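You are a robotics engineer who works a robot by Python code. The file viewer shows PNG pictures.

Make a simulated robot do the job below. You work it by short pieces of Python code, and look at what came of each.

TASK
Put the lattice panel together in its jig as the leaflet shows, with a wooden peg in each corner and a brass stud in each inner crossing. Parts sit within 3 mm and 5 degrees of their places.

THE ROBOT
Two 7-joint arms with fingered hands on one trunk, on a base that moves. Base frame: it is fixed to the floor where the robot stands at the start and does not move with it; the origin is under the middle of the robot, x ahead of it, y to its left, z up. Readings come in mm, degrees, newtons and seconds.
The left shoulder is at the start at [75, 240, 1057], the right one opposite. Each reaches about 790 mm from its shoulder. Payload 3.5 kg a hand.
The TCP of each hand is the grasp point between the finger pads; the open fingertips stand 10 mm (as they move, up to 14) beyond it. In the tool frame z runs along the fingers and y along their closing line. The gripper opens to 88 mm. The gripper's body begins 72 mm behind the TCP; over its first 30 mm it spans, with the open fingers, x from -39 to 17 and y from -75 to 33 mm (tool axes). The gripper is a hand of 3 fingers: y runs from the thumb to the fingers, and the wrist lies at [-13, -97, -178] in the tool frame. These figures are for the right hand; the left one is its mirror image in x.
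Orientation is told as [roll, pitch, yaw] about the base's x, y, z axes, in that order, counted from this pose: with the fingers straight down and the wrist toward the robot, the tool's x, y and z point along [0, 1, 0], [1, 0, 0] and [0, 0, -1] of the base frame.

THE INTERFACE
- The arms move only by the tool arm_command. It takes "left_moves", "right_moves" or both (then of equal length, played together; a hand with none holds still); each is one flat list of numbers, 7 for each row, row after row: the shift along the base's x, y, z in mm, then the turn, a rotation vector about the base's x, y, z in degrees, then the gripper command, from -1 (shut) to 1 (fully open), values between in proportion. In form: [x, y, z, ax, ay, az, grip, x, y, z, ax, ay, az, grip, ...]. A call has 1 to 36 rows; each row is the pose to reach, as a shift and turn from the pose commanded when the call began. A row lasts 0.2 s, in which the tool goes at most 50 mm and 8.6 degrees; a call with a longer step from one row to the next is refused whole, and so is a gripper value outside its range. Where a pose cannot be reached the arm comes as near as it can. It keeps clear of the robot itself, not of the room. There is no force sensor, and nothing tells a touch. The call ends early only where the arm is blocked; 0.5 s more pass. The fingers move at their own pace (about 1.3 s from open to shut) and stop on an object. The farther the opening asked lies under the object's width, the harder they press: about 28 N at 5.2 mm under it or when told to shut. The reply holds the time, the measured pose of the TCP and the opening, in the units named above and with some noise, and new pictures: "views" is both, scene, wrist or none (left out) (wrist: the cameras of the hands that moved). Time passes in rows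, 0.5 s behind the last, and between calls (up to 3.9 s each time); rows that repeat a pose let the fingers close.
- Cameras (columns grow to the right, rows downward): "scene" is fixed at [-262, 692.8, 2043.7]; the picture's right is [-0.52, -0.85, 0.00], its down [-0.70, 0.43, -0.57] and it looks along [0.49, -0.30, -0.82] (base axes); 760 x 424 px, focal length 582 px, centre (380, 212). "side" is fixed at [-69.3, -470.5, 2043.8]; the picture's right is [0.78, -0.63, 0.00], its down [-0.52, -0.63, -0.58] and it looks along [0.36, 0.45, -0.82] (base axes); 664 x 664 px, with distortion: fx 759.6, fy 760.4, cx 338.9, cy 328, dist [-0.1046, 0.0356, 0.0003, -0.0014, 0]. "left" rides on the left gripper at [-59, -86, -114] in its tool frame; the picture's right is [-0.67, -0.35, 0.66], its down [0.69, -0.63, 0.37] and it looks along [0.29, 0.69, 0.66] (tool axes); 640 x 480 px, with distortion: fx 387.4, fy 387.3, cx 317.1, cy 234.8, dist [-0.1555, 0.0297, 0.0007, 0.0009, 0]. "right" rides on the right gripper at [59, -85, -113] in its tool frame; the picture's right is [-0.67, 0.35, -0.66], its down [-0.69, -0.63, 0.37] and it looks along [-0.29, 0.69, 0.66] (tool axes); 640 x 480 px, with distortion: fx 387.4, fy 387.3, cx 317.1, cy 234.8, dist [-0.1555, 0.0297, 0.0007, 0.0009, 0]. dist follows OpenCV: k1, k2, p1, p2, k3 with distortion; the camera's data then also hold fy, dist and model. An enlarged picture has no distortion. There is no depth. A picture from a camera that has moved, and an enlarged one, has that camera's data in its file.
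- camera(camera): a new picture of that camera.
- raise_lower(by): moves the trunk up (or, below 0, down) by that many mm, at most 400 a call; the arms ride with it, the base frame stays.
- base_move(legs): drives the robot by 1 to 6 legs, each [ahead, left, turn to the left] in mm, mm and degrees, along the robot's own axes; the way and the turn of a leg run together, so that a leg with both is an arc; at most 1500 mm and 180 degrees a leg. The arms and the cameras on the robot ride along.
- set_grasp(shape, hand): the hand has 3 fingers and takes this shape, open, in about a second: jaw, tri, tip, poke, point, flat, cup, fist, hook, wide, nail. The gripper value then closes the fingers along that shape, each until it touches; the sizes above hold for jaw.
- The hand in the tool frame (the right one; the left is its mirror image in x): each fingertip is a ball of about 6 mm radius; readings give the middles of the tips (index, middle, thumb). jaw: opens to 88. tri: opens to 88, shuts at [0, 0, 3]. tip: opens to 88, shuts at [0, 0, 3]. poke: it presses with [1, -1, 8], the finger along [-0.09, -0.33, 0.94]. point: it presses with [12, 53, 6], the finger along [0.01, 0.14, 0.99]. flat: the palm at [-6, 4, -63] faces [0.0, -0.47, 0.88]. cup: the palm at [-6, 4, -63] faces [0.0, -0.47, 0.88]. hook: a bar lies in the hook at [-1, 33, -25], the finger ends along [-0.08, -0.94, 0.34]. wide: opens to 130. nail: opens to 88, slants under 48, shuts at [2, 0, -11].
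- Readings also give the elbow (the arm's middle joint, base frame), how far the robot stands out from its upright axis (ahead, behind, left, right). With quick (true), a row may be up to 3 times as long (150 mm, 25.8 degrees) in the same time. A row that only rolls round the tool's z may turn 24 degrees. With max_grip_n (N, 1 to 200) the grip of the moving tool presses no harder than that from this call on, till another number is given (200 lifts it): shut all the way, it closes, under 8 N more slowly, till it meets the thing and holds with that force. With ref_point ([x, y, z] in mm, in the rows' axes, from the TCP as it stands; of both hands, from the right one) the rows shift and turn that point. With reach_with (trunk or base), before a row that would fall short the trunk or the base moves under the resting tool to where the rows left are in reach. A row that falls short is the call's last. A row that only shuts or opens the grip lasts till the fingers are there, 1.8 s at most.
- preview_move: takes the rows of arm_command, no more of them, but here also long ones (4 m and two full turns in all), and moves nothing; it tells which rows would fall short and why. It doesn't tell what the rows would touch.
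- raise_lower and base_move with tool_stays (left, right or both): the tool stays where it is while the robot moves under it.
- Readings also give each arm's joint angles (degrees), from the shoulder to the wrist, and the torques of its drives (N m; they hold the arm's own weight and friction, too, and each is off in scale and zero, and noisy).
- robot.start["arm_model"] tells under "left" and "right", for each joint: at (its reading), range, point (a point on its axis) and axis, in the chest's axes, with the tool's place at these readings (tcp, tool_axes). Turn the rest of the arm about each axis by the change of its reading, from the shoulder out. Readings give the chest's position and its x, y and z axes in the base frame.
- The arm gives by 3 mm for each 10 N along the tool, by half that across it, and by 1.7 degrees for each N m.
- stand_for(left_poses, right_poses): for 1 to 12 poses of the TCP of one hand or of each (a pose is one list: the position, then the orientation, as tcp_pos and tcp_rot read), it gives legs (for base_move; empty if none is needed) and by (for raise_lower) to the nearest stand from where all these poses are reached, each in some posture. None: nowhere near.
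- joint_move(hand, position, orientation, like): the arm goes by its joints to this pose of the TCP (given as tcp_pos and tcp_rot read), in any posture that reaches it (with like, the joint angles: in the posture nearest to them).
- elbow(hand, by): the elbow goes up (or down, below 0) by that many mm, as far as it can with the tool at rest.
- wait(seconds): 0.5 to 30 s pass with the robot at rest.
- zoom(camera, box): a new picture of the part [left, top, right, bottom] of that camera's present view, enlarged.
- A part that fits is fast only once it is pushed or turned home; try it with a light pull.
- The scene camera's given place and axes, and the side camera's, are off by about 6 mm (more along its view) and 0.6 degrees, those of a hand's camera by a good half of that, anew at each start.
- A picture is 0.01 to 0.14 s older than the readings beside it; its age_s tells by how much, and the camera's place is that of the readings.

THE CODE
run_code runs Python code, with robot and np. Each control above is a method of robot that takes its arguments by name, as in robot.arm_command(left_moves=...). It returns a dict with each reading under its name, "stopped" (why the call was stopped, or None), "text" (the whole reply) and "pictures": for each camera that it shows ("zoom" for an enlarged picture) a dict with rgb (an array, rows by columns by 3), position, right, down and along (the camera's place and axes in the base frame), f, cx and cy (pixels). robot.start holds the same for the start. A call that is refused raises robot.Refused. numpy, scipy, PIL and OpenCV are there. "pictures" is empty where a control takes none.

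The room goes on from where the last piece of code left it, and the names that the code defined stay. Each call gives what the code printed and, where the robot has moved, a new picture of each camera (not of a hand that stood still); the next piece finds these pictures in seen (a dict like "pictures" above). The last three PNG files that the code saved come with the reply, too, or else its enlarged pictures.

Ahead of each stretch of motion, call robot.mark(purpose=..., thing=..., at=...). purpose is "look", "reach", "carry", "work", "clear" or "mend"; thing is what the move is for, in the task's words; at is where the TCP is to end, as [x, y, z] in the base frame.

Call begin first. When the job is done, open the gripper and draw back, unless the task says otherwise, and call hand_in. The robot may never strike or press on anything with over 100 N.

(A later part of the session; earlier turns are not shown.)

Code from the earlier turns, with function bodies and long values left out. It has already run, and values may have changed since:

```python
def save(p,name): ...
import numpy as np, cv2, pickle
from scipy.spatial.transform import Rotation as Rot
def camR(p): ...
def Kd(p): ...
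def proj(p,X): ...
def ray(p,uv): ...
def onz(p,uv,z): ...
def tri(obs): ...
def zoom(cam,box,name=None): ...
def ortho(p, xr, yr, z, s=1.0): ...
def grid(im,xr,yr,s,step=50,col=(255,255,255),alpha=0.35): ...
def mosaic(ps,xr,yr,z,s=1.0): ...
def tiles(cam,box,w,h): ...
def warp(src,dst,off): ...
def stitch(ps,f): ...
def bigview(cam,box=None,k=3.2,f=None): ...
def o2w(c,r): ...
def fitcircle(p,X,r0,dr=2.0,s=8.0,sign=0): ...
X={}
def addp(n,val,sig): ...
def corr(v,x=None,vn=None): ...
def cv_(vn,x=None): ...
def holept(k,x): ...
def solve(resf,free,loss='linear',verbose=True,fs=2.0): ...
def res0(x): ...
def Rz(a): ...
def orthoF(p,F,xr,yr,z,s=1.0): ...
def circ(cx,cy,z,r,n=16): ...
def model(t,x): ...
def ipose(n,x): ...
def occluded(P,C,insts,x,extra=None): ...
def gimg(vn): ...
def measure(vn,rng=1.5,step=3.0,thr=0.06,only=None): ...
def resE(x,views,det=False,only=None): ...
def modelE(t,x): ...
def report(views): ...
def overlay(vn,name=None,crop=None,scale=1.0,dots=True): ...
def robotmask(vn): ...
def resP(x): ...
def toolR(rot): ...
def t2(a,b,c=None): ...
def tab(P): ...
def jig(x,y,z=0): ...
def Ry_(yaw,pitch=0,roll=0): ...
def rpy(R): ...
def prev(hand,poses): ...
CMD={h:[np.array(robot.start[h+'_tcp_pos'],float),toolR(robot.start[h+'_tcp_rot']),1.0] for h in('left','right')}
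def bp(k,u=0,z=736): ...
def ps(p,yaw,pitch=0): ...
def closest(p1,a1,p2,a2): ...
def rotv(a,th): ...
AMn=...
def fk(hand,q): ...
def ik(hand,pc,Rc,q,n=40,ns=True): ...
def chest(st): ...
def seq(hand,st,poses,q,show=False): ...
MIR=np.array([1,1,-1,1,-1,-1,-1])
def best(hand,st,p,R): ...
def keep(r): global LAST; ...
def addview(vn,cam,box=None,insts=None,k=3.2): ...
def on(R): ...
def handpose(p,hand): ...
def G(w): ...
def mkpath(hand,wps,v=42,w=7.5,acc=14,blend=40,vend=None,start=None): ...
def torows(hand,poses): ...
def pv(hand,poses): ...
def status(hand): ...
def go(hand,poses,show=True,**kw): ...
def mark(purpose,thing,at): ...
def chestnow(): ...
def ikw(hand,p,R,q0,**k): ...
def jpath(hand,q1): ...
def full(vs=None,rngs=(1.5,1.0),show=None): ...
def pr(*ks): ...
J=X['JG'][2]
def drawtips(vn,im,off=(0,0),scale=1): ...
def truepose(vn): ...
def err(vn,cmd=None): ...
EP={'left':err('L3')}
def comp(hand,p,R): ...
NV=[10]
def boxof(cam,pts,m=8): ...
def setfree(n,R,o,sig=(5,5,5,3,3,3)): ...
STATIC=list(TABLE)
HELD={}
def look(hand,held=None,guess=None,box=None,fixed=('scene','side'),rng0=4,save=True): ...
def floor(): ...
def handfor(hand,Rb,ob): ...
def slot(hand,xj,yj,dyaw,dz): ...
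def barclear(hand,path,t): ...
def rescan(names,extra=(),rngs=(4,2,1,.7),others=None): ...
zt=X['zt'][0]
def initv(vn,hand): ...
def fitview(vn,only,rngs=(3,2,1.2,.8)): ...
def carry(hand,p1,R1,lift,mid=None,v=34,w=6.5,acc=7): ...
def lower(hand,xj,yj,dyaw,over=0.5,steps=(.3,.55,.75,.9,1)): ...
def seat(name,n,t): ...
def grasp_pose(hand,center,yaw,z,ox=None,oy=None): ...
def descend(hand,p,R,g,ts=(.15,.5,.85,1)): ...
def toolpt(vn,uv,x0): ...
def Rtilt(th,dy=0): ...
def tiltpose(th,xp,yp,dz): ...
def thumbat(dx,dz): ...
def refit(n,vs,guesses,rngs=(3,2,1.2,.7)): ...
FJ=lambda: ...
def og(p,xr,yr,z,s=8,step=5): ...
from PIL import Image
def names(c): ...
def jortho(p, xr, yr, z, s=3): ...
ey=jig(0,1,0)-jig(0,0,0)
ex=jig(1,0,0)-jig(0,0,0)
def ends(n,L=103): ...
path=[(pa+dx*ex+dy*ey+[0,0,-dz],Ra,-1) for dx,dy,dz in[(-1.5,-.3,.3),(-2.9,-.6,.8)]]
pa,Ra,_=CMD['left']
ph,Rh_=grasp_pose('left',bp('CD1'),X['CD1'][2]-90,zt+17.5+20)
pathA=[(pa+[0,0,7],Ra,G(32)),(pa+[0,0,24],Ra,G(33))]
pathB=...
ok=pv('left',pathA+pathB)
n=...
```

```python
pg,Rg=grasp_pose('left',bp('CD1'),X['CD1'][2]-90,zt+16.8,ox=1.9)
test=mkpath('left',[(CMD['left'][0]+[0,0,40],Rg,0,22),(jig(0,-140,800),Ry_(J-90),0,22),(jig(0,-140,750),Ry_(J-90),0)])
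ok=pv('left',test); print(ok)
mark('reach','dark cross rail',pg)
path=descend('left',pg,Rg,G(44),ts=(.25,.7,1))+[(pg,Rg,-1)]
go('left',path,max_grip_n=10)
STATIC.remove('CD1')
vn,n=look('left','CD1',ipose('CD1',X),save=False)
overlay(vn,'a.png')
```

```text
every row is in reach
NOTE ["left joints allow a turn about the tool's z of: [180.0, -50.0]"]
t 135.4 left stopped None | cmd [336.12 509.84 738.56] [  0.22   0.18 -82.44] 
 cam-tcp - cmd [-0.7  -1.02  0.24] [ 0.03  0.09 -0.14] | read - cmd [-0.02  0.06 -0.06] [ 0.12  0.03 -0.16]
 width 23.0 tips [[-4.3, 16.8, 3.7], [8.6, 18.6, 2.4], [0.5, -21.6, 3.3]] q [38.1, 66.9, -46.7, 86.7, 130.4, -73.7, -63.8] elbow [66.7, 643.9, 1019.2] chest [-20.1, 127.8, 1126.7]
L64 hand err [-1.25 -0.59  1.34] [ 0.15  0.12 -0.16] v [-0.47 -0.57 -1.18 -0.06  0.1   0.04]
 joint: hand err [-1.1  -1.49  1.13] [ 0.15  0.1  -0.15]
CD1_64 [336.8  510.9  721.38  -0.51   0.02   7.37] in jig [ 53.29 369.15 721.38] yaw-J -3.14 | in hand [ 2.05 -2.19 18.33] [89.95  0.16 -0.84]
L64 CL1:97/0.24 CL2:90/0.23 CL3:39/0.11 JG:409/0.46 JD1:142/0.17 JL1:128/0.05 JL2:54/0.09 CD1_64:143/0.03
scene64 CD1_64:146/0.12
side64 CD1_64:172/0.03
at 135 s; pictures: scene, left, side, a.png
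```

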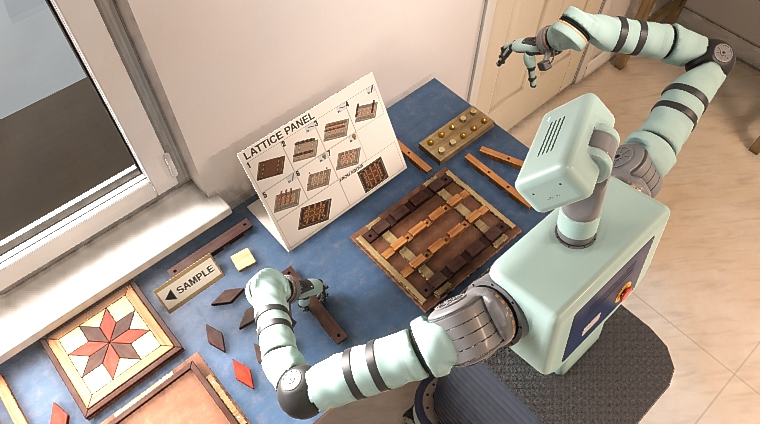

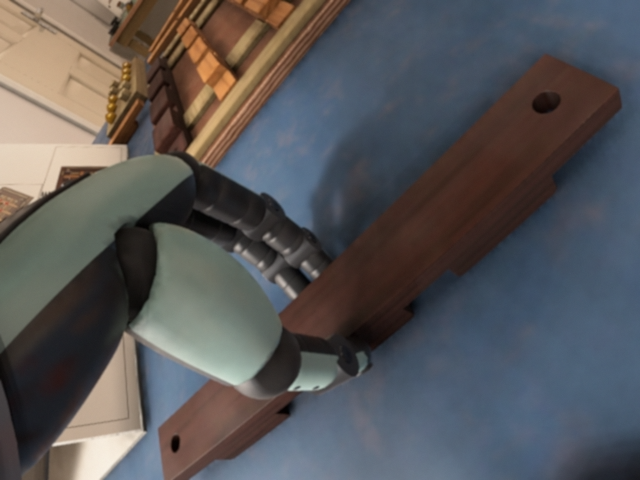

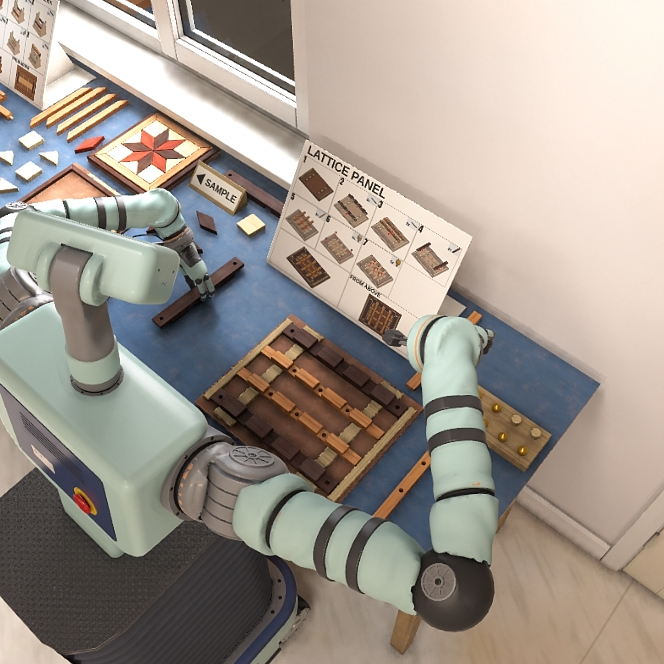

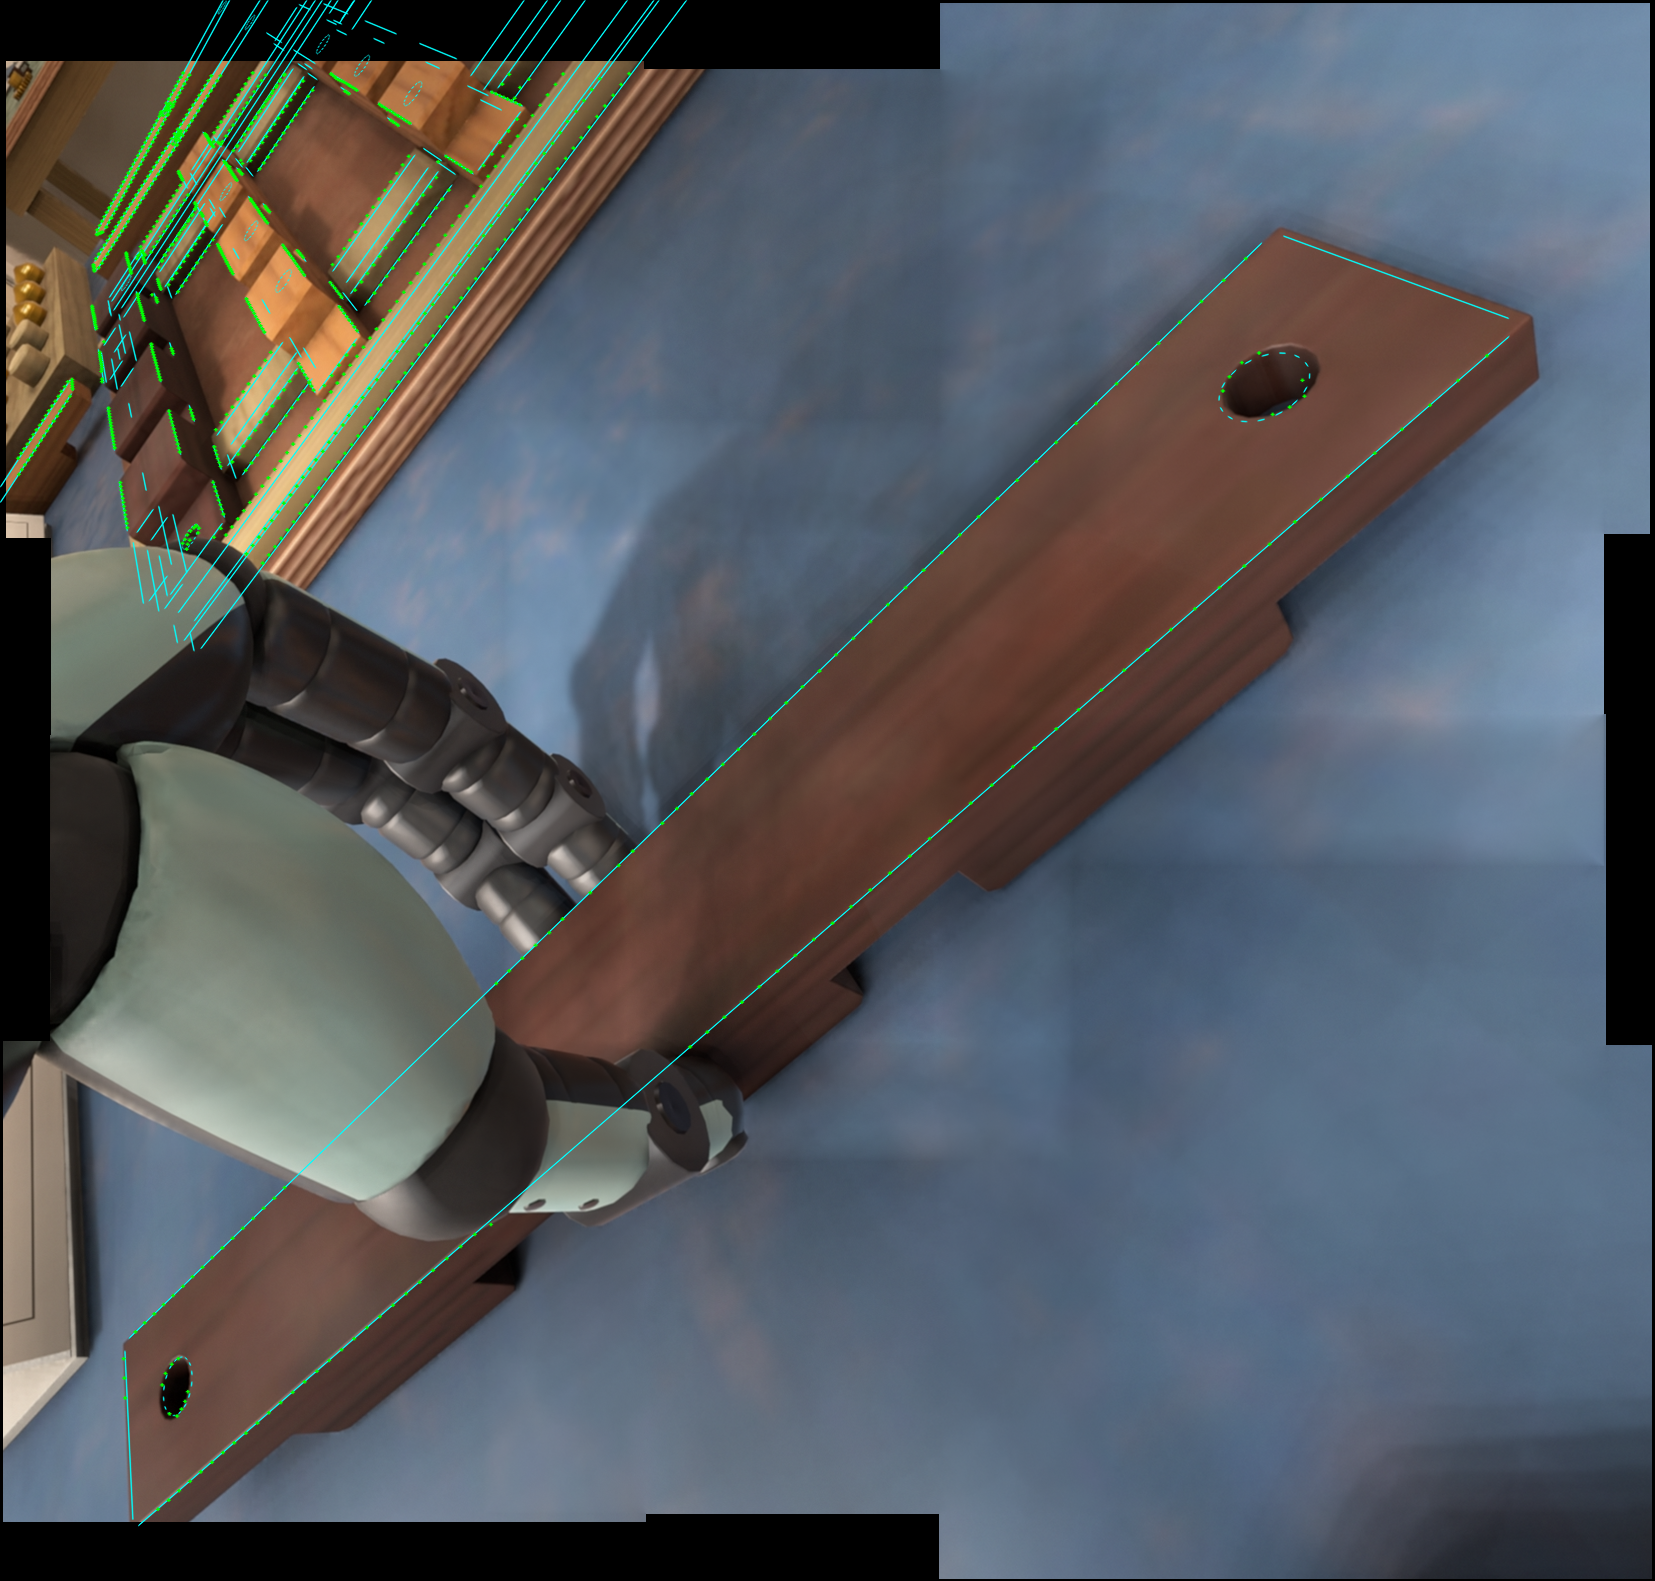

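```python
vn,n=look('left','CD1',save=False,rng0=3)
p1,R1=slot('left',0,-141.5,0,24)
path=carry('left',p1,R1,56,v=36,acc=7)
barclear('left',path[::3],'CD'); ok=pv('left',path); print(ok,len(path))
if ok=='every row is in reach':
    mark('carry','dark cross rail',p1)
    go('left',path)
    vn,n=look('left','CD1')
    ends(n,105)
```

```text
L65 hand err [-1.24 -0.59  1.34] [ 0.15  0.13 -0.16] v [-0.48 -0.56 -1.17 -0.05  0.1   0.04]
 joint: hand err [-1.09 -1.5   1.13] [ 0.14  0.1  -0.15]
CD1_65 [336.81 510.87 721.36  -0.52   0.02   7.36] in jig [ 53.29 369.12 721.36] yaw-J -3.14 | in hand [ 2.05 -2.17 18.35] [89.95  0.16 -0.86]
L65 CL1:96/0.24 CL2:90/0.23 CL3:39/0.11 JG:409/0.45 JD1:142/0.17 JL1:130/0.05 JL2:54/0.10 CD1_65:141/0.03
scene65 CD1_65:149/0.10
side65 CD1_65:172/0.04
[ 52. 368. 744.] x -66.0 175.0 y 349.0 391.0 z 725.0
[ 51. 354. 794.] x -67.0 174.0 y 335.0 377.0 z 775.0
[ 40. 251. 795.] x -78.0 163.0 y 234.0 273.0 z 776.0
[ 29. 146. 795.] x -89.0 152.0 y 130.0 166.0 z 776.0
[ 18.  40. 795.] x -100.0 141.0 y 25.0 59.0 z 776.0
[  7. -66. 795.] x -111.0 129.0 y -79.0 -48.0 z 776.0
[  -0. -138.  790.] x -118.0 122.0 y -151.0 -120.0 z 771.0
every row is in reach 21
NOTE ["left joints allow a turn about the tool's z of: [50.0, -80.0]"]
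t 140.0 left stopped None | cmd [376.99  -2.19 775.28] [  0.23   0.7  -79.29] 
 cam-tcp - cmd [-0.09 -2.31 -0.36] [-0.08  0.29 -0.36] | read - cmd [ 0.51  0.69 -0.48] [-0.16  0.31 -0.4 ]
 width 20.6 tips [[-4.3, 16.8, 3.7], [8.6, 18.6, 2.4], [0.5, -21.6, 3.3]] q [69.8, 4.1, -69.2, 75.4, 80.5, -62.7, 5.3] elbow [251.7, 356.9, 975.0] chest [-18.4, 125.5, 1127.0]
L66 hand err [-0.01 -2.4  -0.24] [-0.04  0.32 -0.32] v [-0.23 -0.18  0.04 -0.05  0.02 -0.03]
 joint: hand err [-0.02 -2.36 -0.26] [-0.05  0.31 -0.33]
CD1_66 [378.45  -1.55 757.18   0.56  -0.48   9.48] in jig [   0.81 -142.3   757.18] yaw-J -1.03 | in hand [ 2.03 -2.47 17.87] [89.11 -0.58 -0.14]
L66 CL1:119/0.09 CL2:142/0.08 JG:81/0.23 JD2:22/0.26 JD1:7/0.18 JL1:24/0.07 JL2:55/0.08 CD1_66:172/0.05
scene66 CD1_66:100/0.14
side66 CD1_66:160/0.11
 u -105 [-104.17 -140.42  756.29]
 u 105 [ 105.79 -144.19  758.06]
at 140 s; pictures: scene, left, side, a.png, b.png, c.png
```

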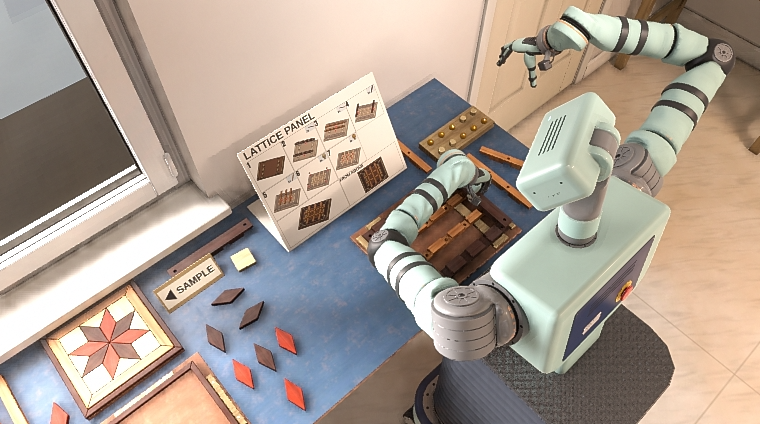

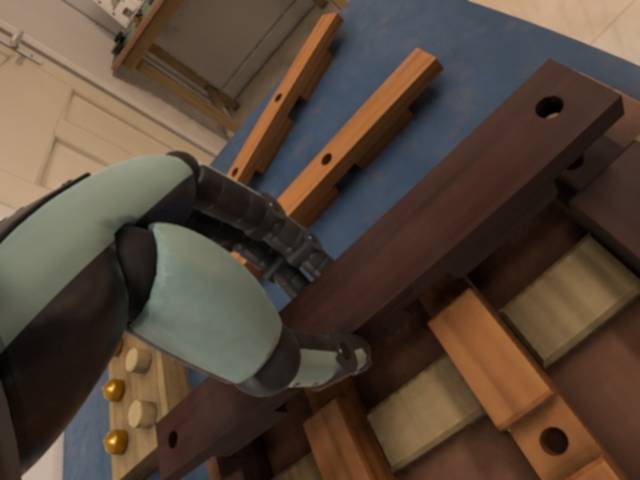

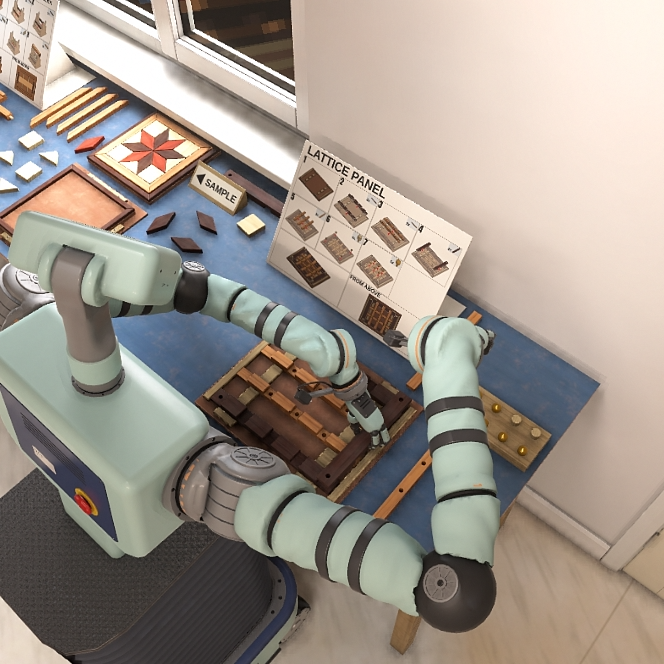

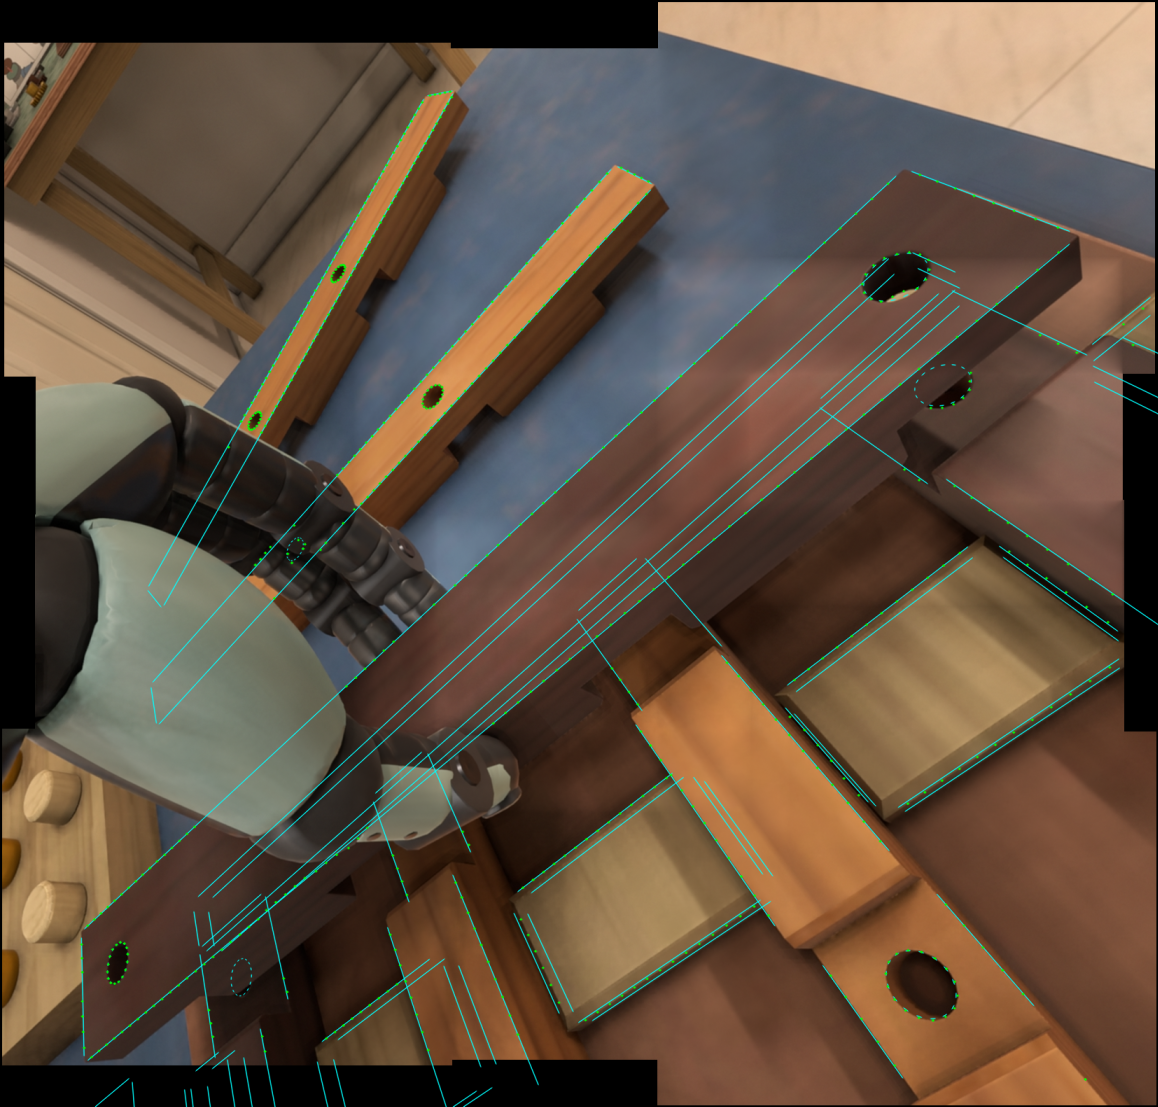

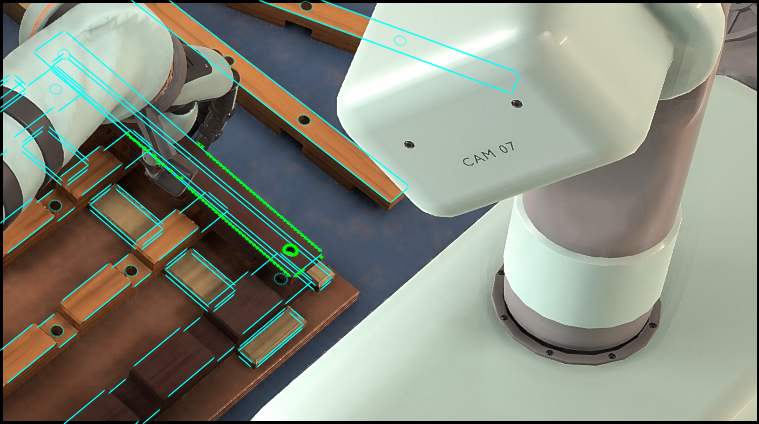

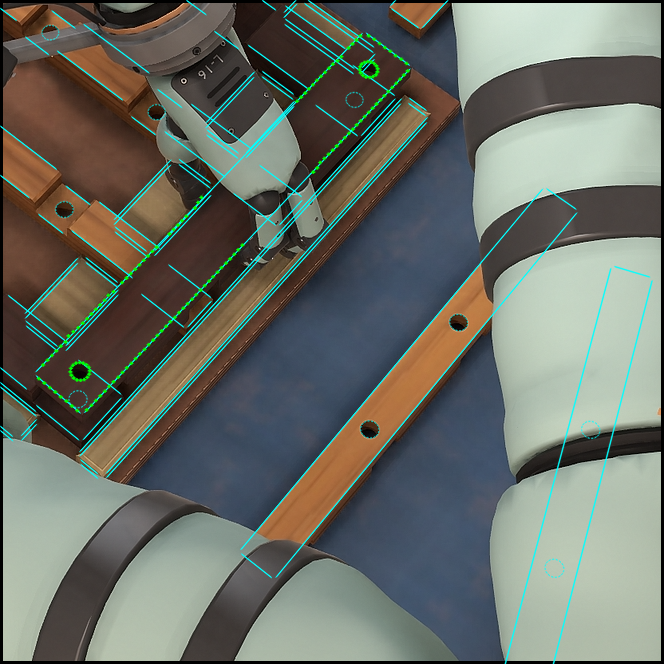

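```python
def lower2(hand,xj,yj,dyaw,h,steps,nfix=2):
    p0,Rr,g=CMD[hand]; p1,R1=slot(hand,xj,yj,dyaw,h); path=[]
    w=Rot.from_matrix(R1@Rr.T).as_rotvec()
    for i,t in enumerate(steps):
        s=min(1,(i+1)/nfix)
        path.append((np.r_[p0[:2]+(p1-p0)[:2]*s,p0[2]+(p1-p0)[2]*t],Rot.from_rotvec(w*s).as_matrix()@Rr,g))
    return path
path=lower2('left',0.1,-141.0,-0.25,7.2,(.2,.45,.7,.88,1),3)
mark('carry','dark cross rail',path[-1][0])
go('left',path)
vn,n=look('left','CD1',save=False); ends(n,105)
overlay('side%d'%NV[0],'c.png')
```

```text
NOTE ["left joints allow a turn about the tool's z of: [50.0, -80.0]"]
t 141.5 left stopped None | cmd [376.21  -0.86 759.44] [ -0.26   0.14 -78.52] 
 cam-tcp - cmd [-0.11 -2.28 -0.17] [-0.21 -0.14 -0.2 ] | read - cmd [-1.11 -1.04 -0.64] [-0.13 -0.09 -0.08]
 width 20.6 tips [[-4.3, 16.8, 3.7], [8.6, 18.6, 2.4], [0.2, -19.8, 2.5]] q [67.7, 4.0, -69.9, 74.8, 78.1, -60.4, 4.6] elbow [245.7, 355.5, 963.9] chest [-18.3, 125.5, 1127.0]
L67 hand err [-0.45 -1.91 -0.82] [-0.08 -0.11 -0.13] v [ 0.54 -0.02  0.13 -0.13  0.07 -0.02]
 joint: hand err [-0.48 -1.84 -0.79] [-0.08 -0.11 -0.14]
CD1_67 [377.3    0.02 740.76  -0.29  -0.78  10.41] in jig [  -0.03 -140.55  740.76] yaw-J -0.10 | in hand [ 2.13 -2.35 17.88] [89.07 -0.95 -0.33]
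L67 CL1:117/0.09 CL2:153/0.07 JG:79/0.24 JD2:10/0.15 JL1:18/0.07 JL2:50/0.09 CD1_67:170/0.05
scene67 CD1_67:101/0.09
side67 CD1_67:163/0.10
 u -105 [-105.02 -140.37  739.34]
 u 105 [ 104.96 -140.73  742.19]
at 142 s; pictures: scene, left, side, c.png
```

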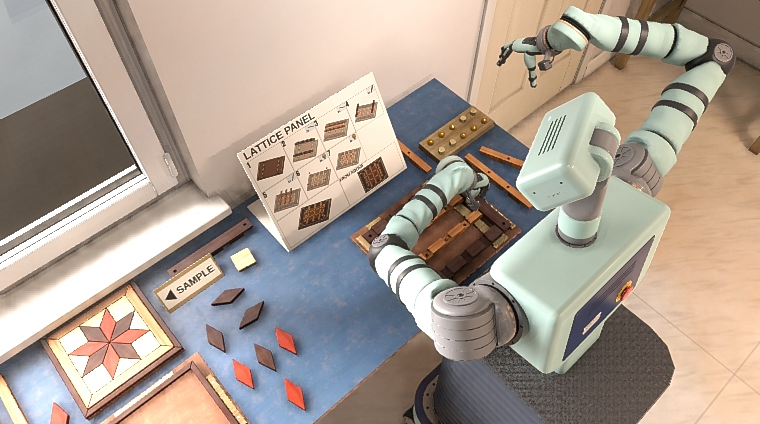

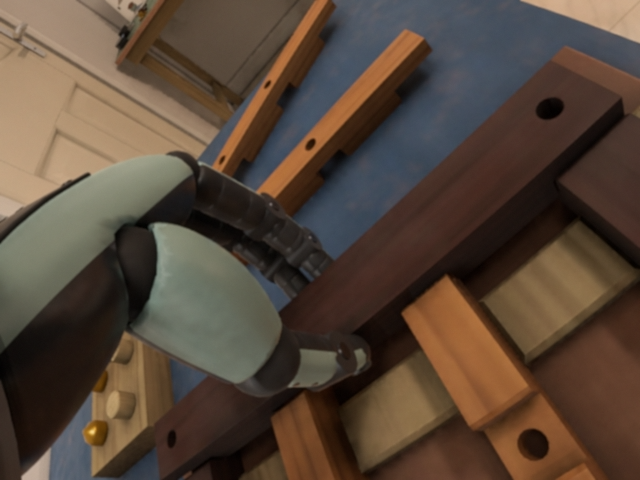

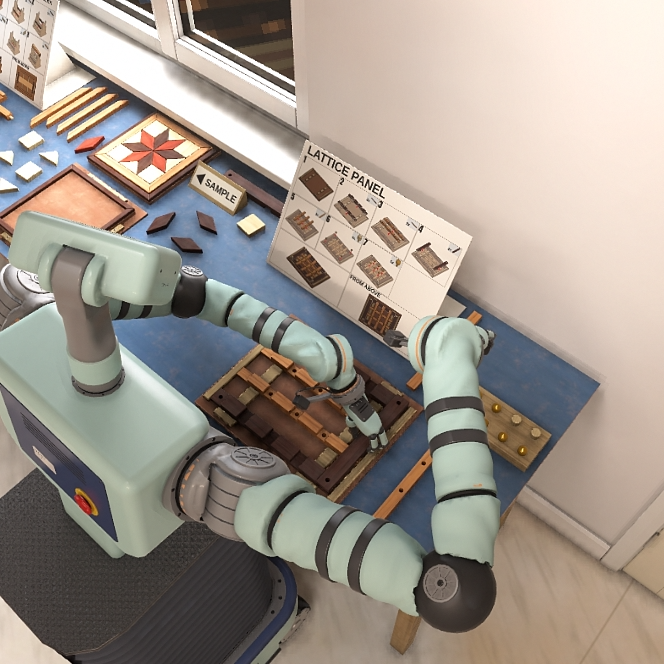

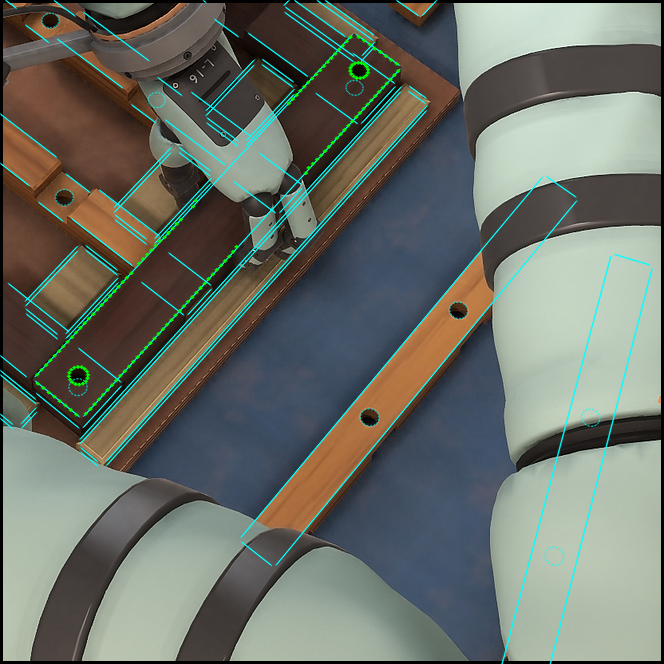

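```python
path=lower2('left',0.1,-139.7,0,-1.3,(.25,.6,.85,1),2)
mark('carry','dark cross rail',path[-1][0])
go('left',path)
vn,n=look('left','CD1',save=False); ends(n,105)
overlay('side%d'%NV[0],'c.png')
```

```text
NOTE ["left joints allow a turn about the tool's z of: [50.0, -80.0]"]
t 142.6 left stopped None | cmd [376.45  -0.05 751.49] [ -1.03   0.45 -78.43] 
 cam-tcp - cmd [ 0.85 -0.82  1.24] [ 0.34  0.02 -0.17] | read - cmd [ 0.05  0.15 -0.59] [ 0.35  0.04 -0.07]
 width 20.6 tips [[-4.3, 16.8, 3.7], [8.6, 18.6, 2.4], [0.2, -19.8, 2.5]] q [67.6, 3.3, -70.0, 72.6, 79.4, -60.5, 3.3] elbow [241.9, 350.5, 964.4] chest [-18.5, 125.5, 1127.0]
L68 hand err [-0.18 -1.83  0.52] [ 0.4   0.1  -0.22] v [ 0.7  -1.02  0.7   0.01  0.11  0.01]
 joint: hand err [-0.21 -1.78  0.52] [ 0.38  0.11 -0.24]
CD1_68 [377.38   1.05 734.04   0.54   0.19  10.27] in jig [   0.23 -139.56  734.04] yaw-J -0.24 | in hand [ 2.02 -2.33 17.97] [88.93 -0.89 -0.29]
L68 CL1:111/0.08 CL2:150/0.07 JG:130/0.40 JD2:11/0.17 JL1:19/0.13 JL2:51/0.11 CD1_68:170/0.04
scene68 CD1_68:104/0.07
side68 CD1_68:156/0.08
 u -105 [-104.77 -139.12  734.39]
 u 105 [ 105.23 -139.99  733.68]
at 143 s; pictures: scene, left, side, c.png
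```

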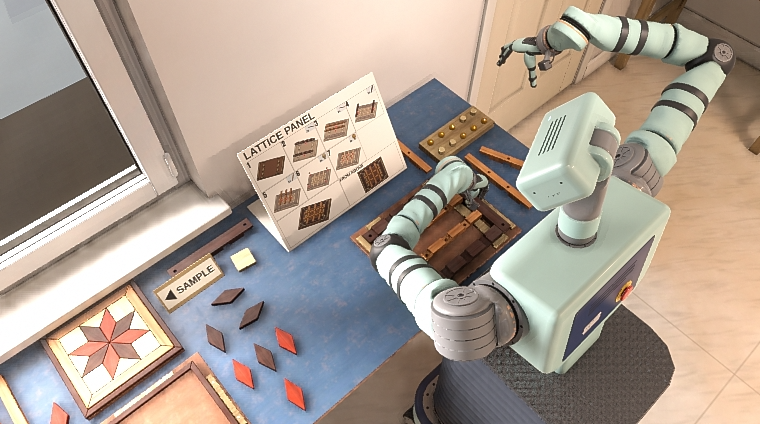

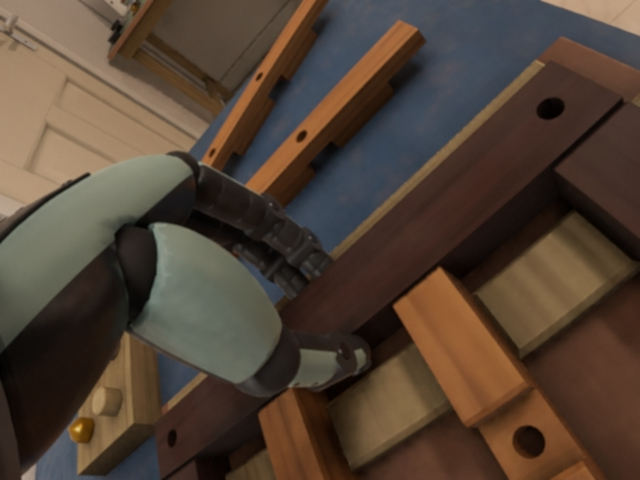

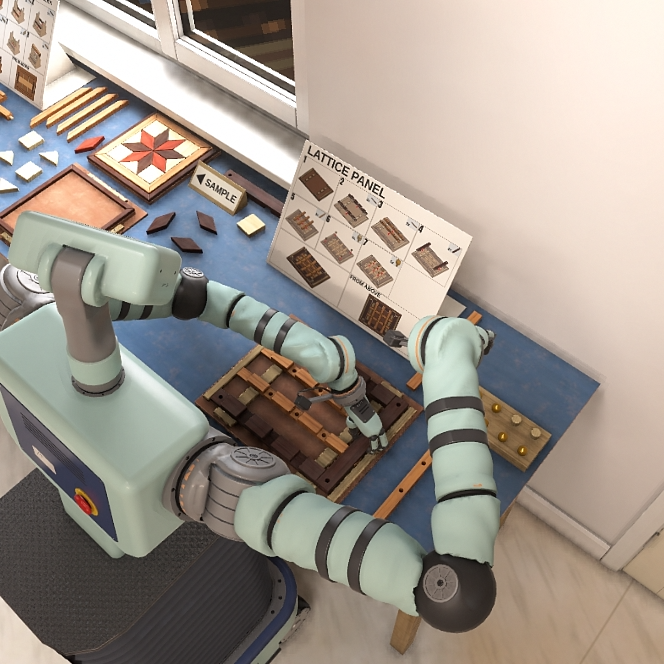

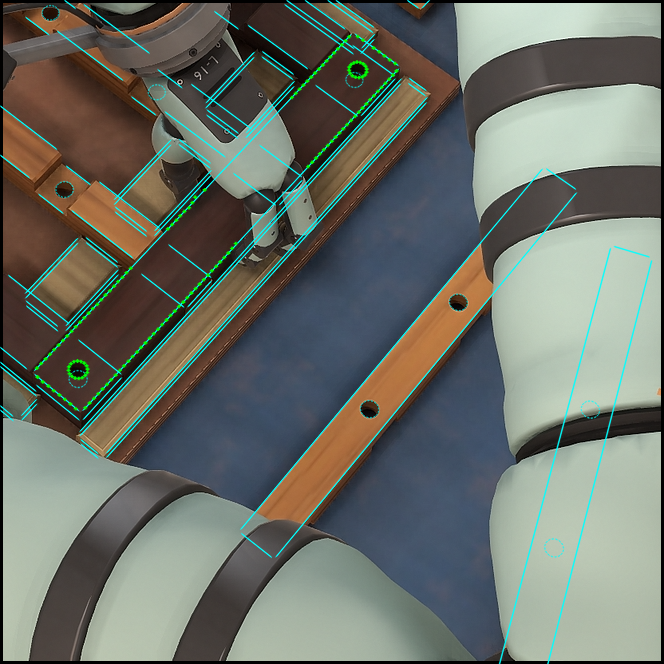

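```python
vs=rescan(['CD2'])
pa,Ra,_=CMD['left']
for tilt in(0,-7,-12):
    Rt=Ry_(X['CD2'][2]-90,tilt)
    test=[(pa+[0,0,80],Ra,0),(jig(50,300,830),Ry_(J-40),0),(jig(330,470,820),Rt,0),(bp('CD2',0,zt+15),Rt,0)]
    r=robot.preview_move(left_moves=torows('left',test)); print(tilt,r['text'][:900]); 
    r=robot.stand_for(left_poses=[list(bp('CD2',0,zt+15))+list(rpy(Rt)),list(bp('CD2',0,zt+90))+list(rpy(Rt)),list(jig(0,140,750))+[0,0,J-90]]); print(r['text'][:400])
print(Ry_(0,-12))
Image.fromarray(zoom('scene',[150,200,280,320])['rgb']).save('z1.png')
Image.fromarray(zoom('side',[170,130,300,250])['rgb']).save('z2.png')
```

```text
CD2 [611.89 663.74 100.32] moved [ 0.01  0.02 -0.  ] jig [351.64 469.27 721.54]
scene69 CD2:204/0.13
side69 CD2:172/0.10
0 left hand would fall short: row 4 (row 4: the arm is stretched; short by 80.0 mm and 0.0 degrees; the last pose is in reach with the trunk moved by -150.0 mm; with reach_with the robot looks for a place from which the rows are in reach)
left fingertips at the last pose, as now bent (base frame): [[629.0, 662.0, 733.0], [628.0, 676.0, 734.0], [592.0, 660.0, 734.0]]
legs: [[0.0, 150.0, 0.0]]
by: -200.0
-7 left hand would fall short: row 4 (row 4: the arm is stretched; short by 47.0 mm and 0.0 degrees; the last pose is in reach with the trunk moved by -100.0 mm; with reach_with the robot looks for a place from which the rows are in reach)
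left fingertips at the last pose, as now bent (base frame): [[630.0, 662.0, 735.0], [628.0, 676.0, 736.0], [593.0, 660.0, 731.0]]
legs: [[0.0, 75.0, 0.0]]
by: -200.0
-12 left hand would fall short: row 4 (row 4: the arm is stretched; short by 34.0 mm and 0.0 degrees; the last pose is in reach with the trunk moved by -100.0 mm; with reach_with the robot looks for a place from which the rows are in reach)
left fingertips at the last pose, as now bent (base frame): [[630.0, 662.0, 736.0], [628.0, 676.0, 737.0], [593.0, 660.0, 730.0]]
legs: []
by: -200.0
[[ 0.    0.98  0.21]
 [ 1.    0.    0.  ]
 [ 0.    0.21 -0.98]]
at 143 s; pictures: scene, side, z1.png, z2.png
```

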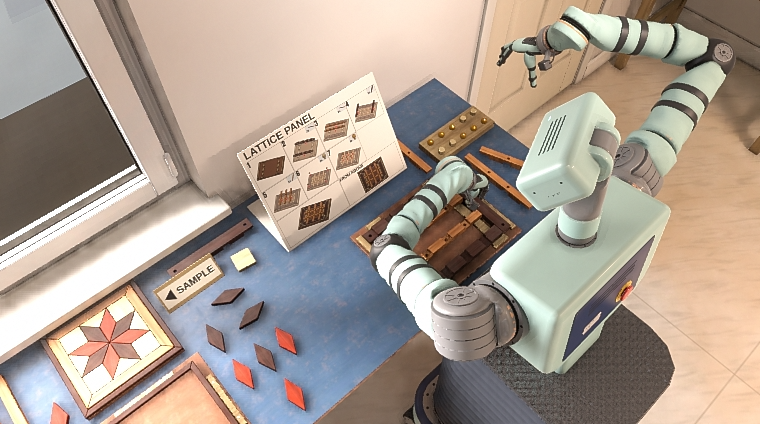

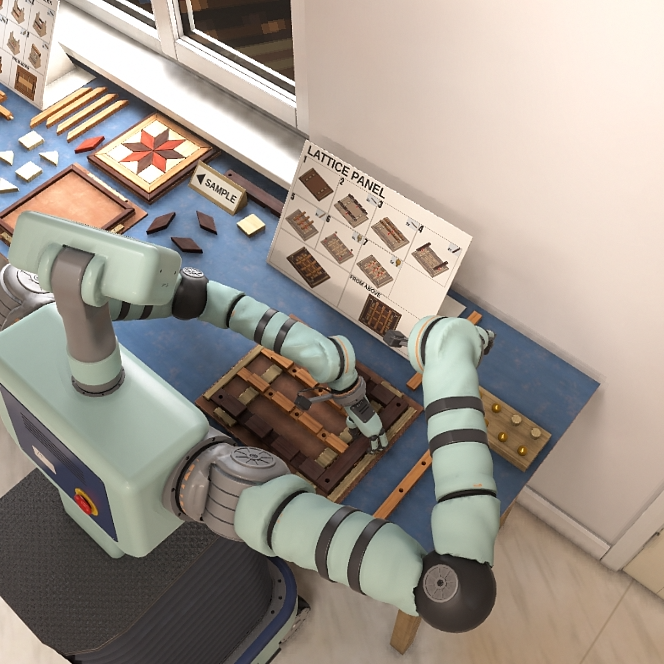

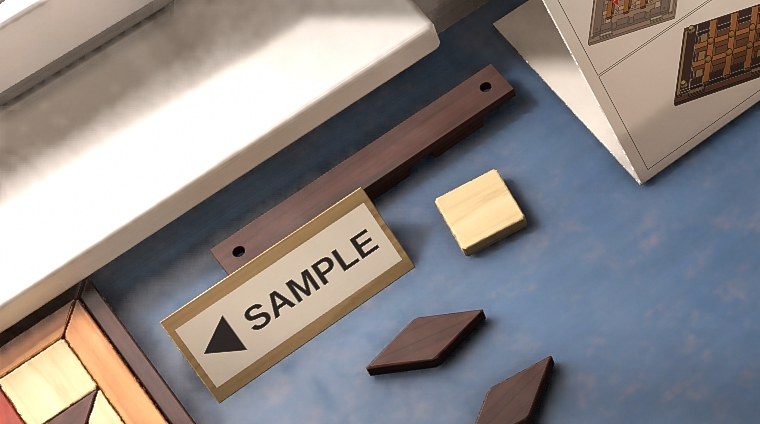

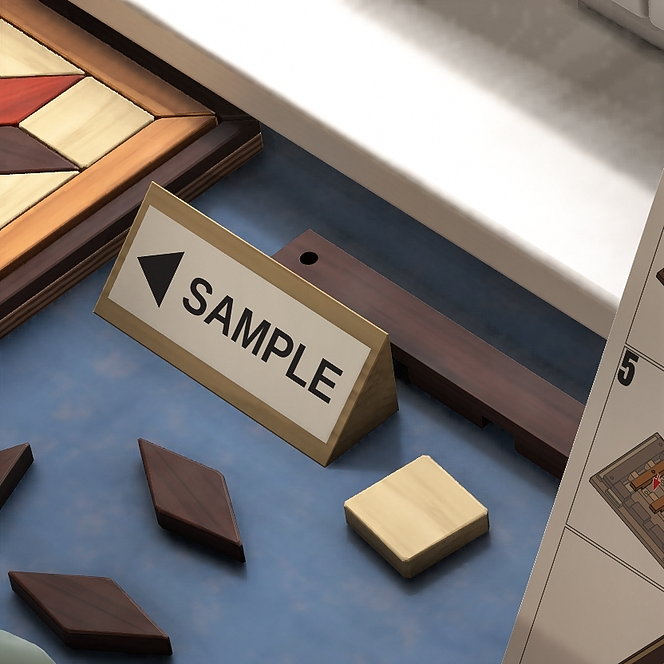

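```python
cN,RcN=chestnow()
def chestT(by):
    bow0=np.degrees(np.arcsin(-RcN[2,0])); hip=cN-RcN@[0,0,258]
    Rc=RcN@Rot.from_euler('y',-by/12,degrees=True).as_matrix()
    return hip+[0,0,by*1.03]+Rc@[0,0,258],Rc
print(chestT(-60))
def bestT(hand,by,p,R):
    c,Rc=chestT(by); rg=AMn[hand]['rg']; b=None
    for q0 in ([55,46,-47,102,103,-76,-16],[50,20,-60,95,40,-115,100],[70,30,-55,50,80,-60,20]):
        q0=np.array(q0)*(1 if hand=='left' else MIR)
        q,e,pts=ik(hand,Rc.T@(p-c),Rc.T@R,q0,n=40)
        mg=np.minimum(q-rg[:,0],rg[:,1]-q); v=mg.min() if e<2 else -e
        if b is None or v>b[0]: b=(v,mg.argmin()+1,q,Rc@pts[3]+c)
        if e<2: break
    return b
T={'CD2 t0':('left',bp('CD2',0,zt+15),Ry_(J,0)),'CD2 t7':('left',bp('CD2',0,zt+15),Ry_(J,-7)),'CD2 t10':('left',bp('CD2',0,zt+15),Ry_(J,-10)),'CD2 up':('left',bp('CD2',0,zt+90),Ry_(J,-7)),
 'CD2 pl':('left',jig(0,140,750),Ry_(J-90)),'CL1':('right',bp('CL1',0,zt+14),Ry_(J+90)),'CL2':('right',bp('CL2',0,zt+14),Ry_(J+112)),'CL3':('right',bp('CL3',0,zt+14),Ry_(J+90,-12)),
 'pl-70':('right',jig(0,-70,748),Ry_(J+90)),'pl0':('right',jig(0,0,748),Ry_(J+90)),'pl70':('right',jig(0,70,748),Ry_(J+90))}
for k,(h,p,R) in T.items():
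    print(k.ljust(8),' | '.join('%4.0f j%d el%4.0f'%(b[0],b[1],b[3][2]) for b in[bestT(h,by,p,R) for by in(40,0,-60,-100,-130,-160)]))
```

```text
(array([   3.12,  129.58, 1060.47]), array([[ 0.95, -0.19,  0.25],
       [ 0.18,  0.98,  0.04],
       [-0.25,  0.  ,  0.97]]))
CD2 t0   -100 j4 el1036 |  -73 j4 el1008 |   -3 j4 el 987 |   40 j4 el 928 |   49 j4 el 902 |   56 j4 el 879
CD2 t7    -96 j4 el1029 |  -40 j4 el1010 |   33 j4 el 949 |   50 j4 el 911 |   58 j4 el 887 |   64 j4 el 865
CD2 t10   -74 j4 el1027 |  -46 j4 el1000 |   38 j4 el 940 |   53 j4 el 903 |   61 j4 el 880 |   67 j4 el 859
CD2 up    -45 j4 el1069 |  -11 j4 el1058 |   45 j4 el 976 |   56 j4 el 944 |   61 j4 el 923 |   65 j4 el 901
CD2 pl     45 j4 el 978 |   35 j4 el 950 |   22 j4 el 910 |   15 j4 el 885 |   11 j4 el 868 |    7 j4 el 853
CL1        53 j5 el 990 |   47 j4 el 963 |   34 j4 el 924 |   28 j4 el 897 |   24 j4 el 878 |   21 j4 el 858
CL2        60 j5 el1030 |   61 j5 el1008 |   52 j4 el 978 |   46 j4 el 960 |   42 j4 el 948 |   40 j4 el 932
CL3      -103 j4 el1062 |  -67 j4 el1020 |  -20 j4 el 963 |   30 j4 el 926 |   44 j4 el 893 |   52 j4 el 866
pl-70      41 j5 el 968 |   34 j4 el 936 |   21 j4 el 886 |   14 j4 el 852 |   10 j4 el 826 |    7 j4 el 802
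pl0        36 j5 el 964 |   33 j5 el 930 |   23 j4 el 877 |   16 j4 el 841 |   12 j4 el 815 |    9 j4 el 790
pl70       33 j5 el 964 |   29 j5 el 928 |   25 j5 el 874 |   22 j4 el 838 |   18 j4 el 813 |   15 j4 el 789
at 143 s; pictures: none, as the robot has not moved
```

```python
pa,Ra,_=CMD['left']
mark('clear','dark cross rail',pa+[0,0,24])
go('left',[(pa,Ra,G(42))],show=False)
HELD.pop('left',None)
seat('JC1','CD1_68','CD')
pm=jig(190,420,815); Rm=Ry_(J-8,-4)
pathA=[(pa+[0,0,8],Ra,G(42))]
pathB=mkpath('left',[(pa+[0,0,55],Ra,G(42),25),(jig(60,270,815),Ry_(J-35),G(42),110),(pm,Rm,G(42))],start=(pa+[0,0,8],Ra,G(42)),v=46)
ok=pv('left',pathA+pathB); print(ok,len(pathB))
if ok=='every row is in reach':
    mark('reach','dark cross rail',pm)
    go('left',pathA+pathB)
    r=robot.raise_lower(by=-115,tool_stays='left'); keep(r); print(r['text'])
```

```text
NOTE ["left joints allow a turn about the tool's z of: [50.0, -80.0]"]
every row is in reach 18
NOTE ["left joints allow a turn about the tool's z of: [100.0, -100.0]"]
t 148.1 left stopped None | cmd [461.94 585.83 815.  ] [ 0.   -4.    2.51] 
 cam-tcp - cmd [ 0.24  0.15 -0.17] [ 0.    0.22 -0.3 ] | read - cmd [0.46 0.67 0.5 ] [-0.11  0.2  -0.32]
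 width 41.5 tips [[-5.0, 27.5, 2.6], [9.0, 26.4, 2.5], [-0.3, -26.8, 1.9]] q [44.0, 71.0, -45.2, 92.5, 69.1, -48.5, 42.5] elbow [77.6, 649.1, 1048.4] chest [-18.8, 127.5, 1125.8]
time: 150.6
left_tcp_pos: [462.5, 587.0, 815.6]
left_tcp_rot: [0.0, -3.9, 2.2]
left_gripper_width: 41.5
left_shape: jaw
left_fingertips: [[-5.0, 27.5, 2.6], [9.0, 26.4, 2.5], [-0.3, -26.8, 1.9]]
left_joint angles: [51.5, 95.2, -33.0, 112.3, 86.9, -56.9, 50.2]
left_joint torques: [5.59, 10.48, 5.63, -1.17, -0.21, 0.19, 0.05]
left_elbow: [77.0, 684.0, 1016.4]
right_tcp_pos: [452.7, -118.1, 975.0]
right_tcp_rot: [-0.4, 0.1, 10.8]
right_gripper_width: 87.5
right_shape: jaw
right_fingertips: [[5.1, 49.3, 1.6], [-8.7, 50.1, 3.7], [-0.4, -49.6, 0.7]]
right_joint angles: [63.0, 136.5, -26.8, 132.9, -86.4, 60.0, -156.2]
right_joint torques: [2.24, 5.66, 3.55, -3.24, -0.19, -0.31, 0.09]
right_elbow: [126.2, -323.0, 1178.5]
trunk travel left (down, up): [-90.0, 365.0]
robot x, y, heading: [-45.6, 127.9, 10.6]
stands out: [636.0, 261.0, 594.0, 547.0]
chest position: [33.2, 138.6, 996.0]
chest axes: [[0.9223, 0.1736, -0.3453], [-0.1851, 0.9827, -0.0003], [0.3393, 0.0642, 0.9385]]
at 151 s; pictures: scene, right, left, side
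```

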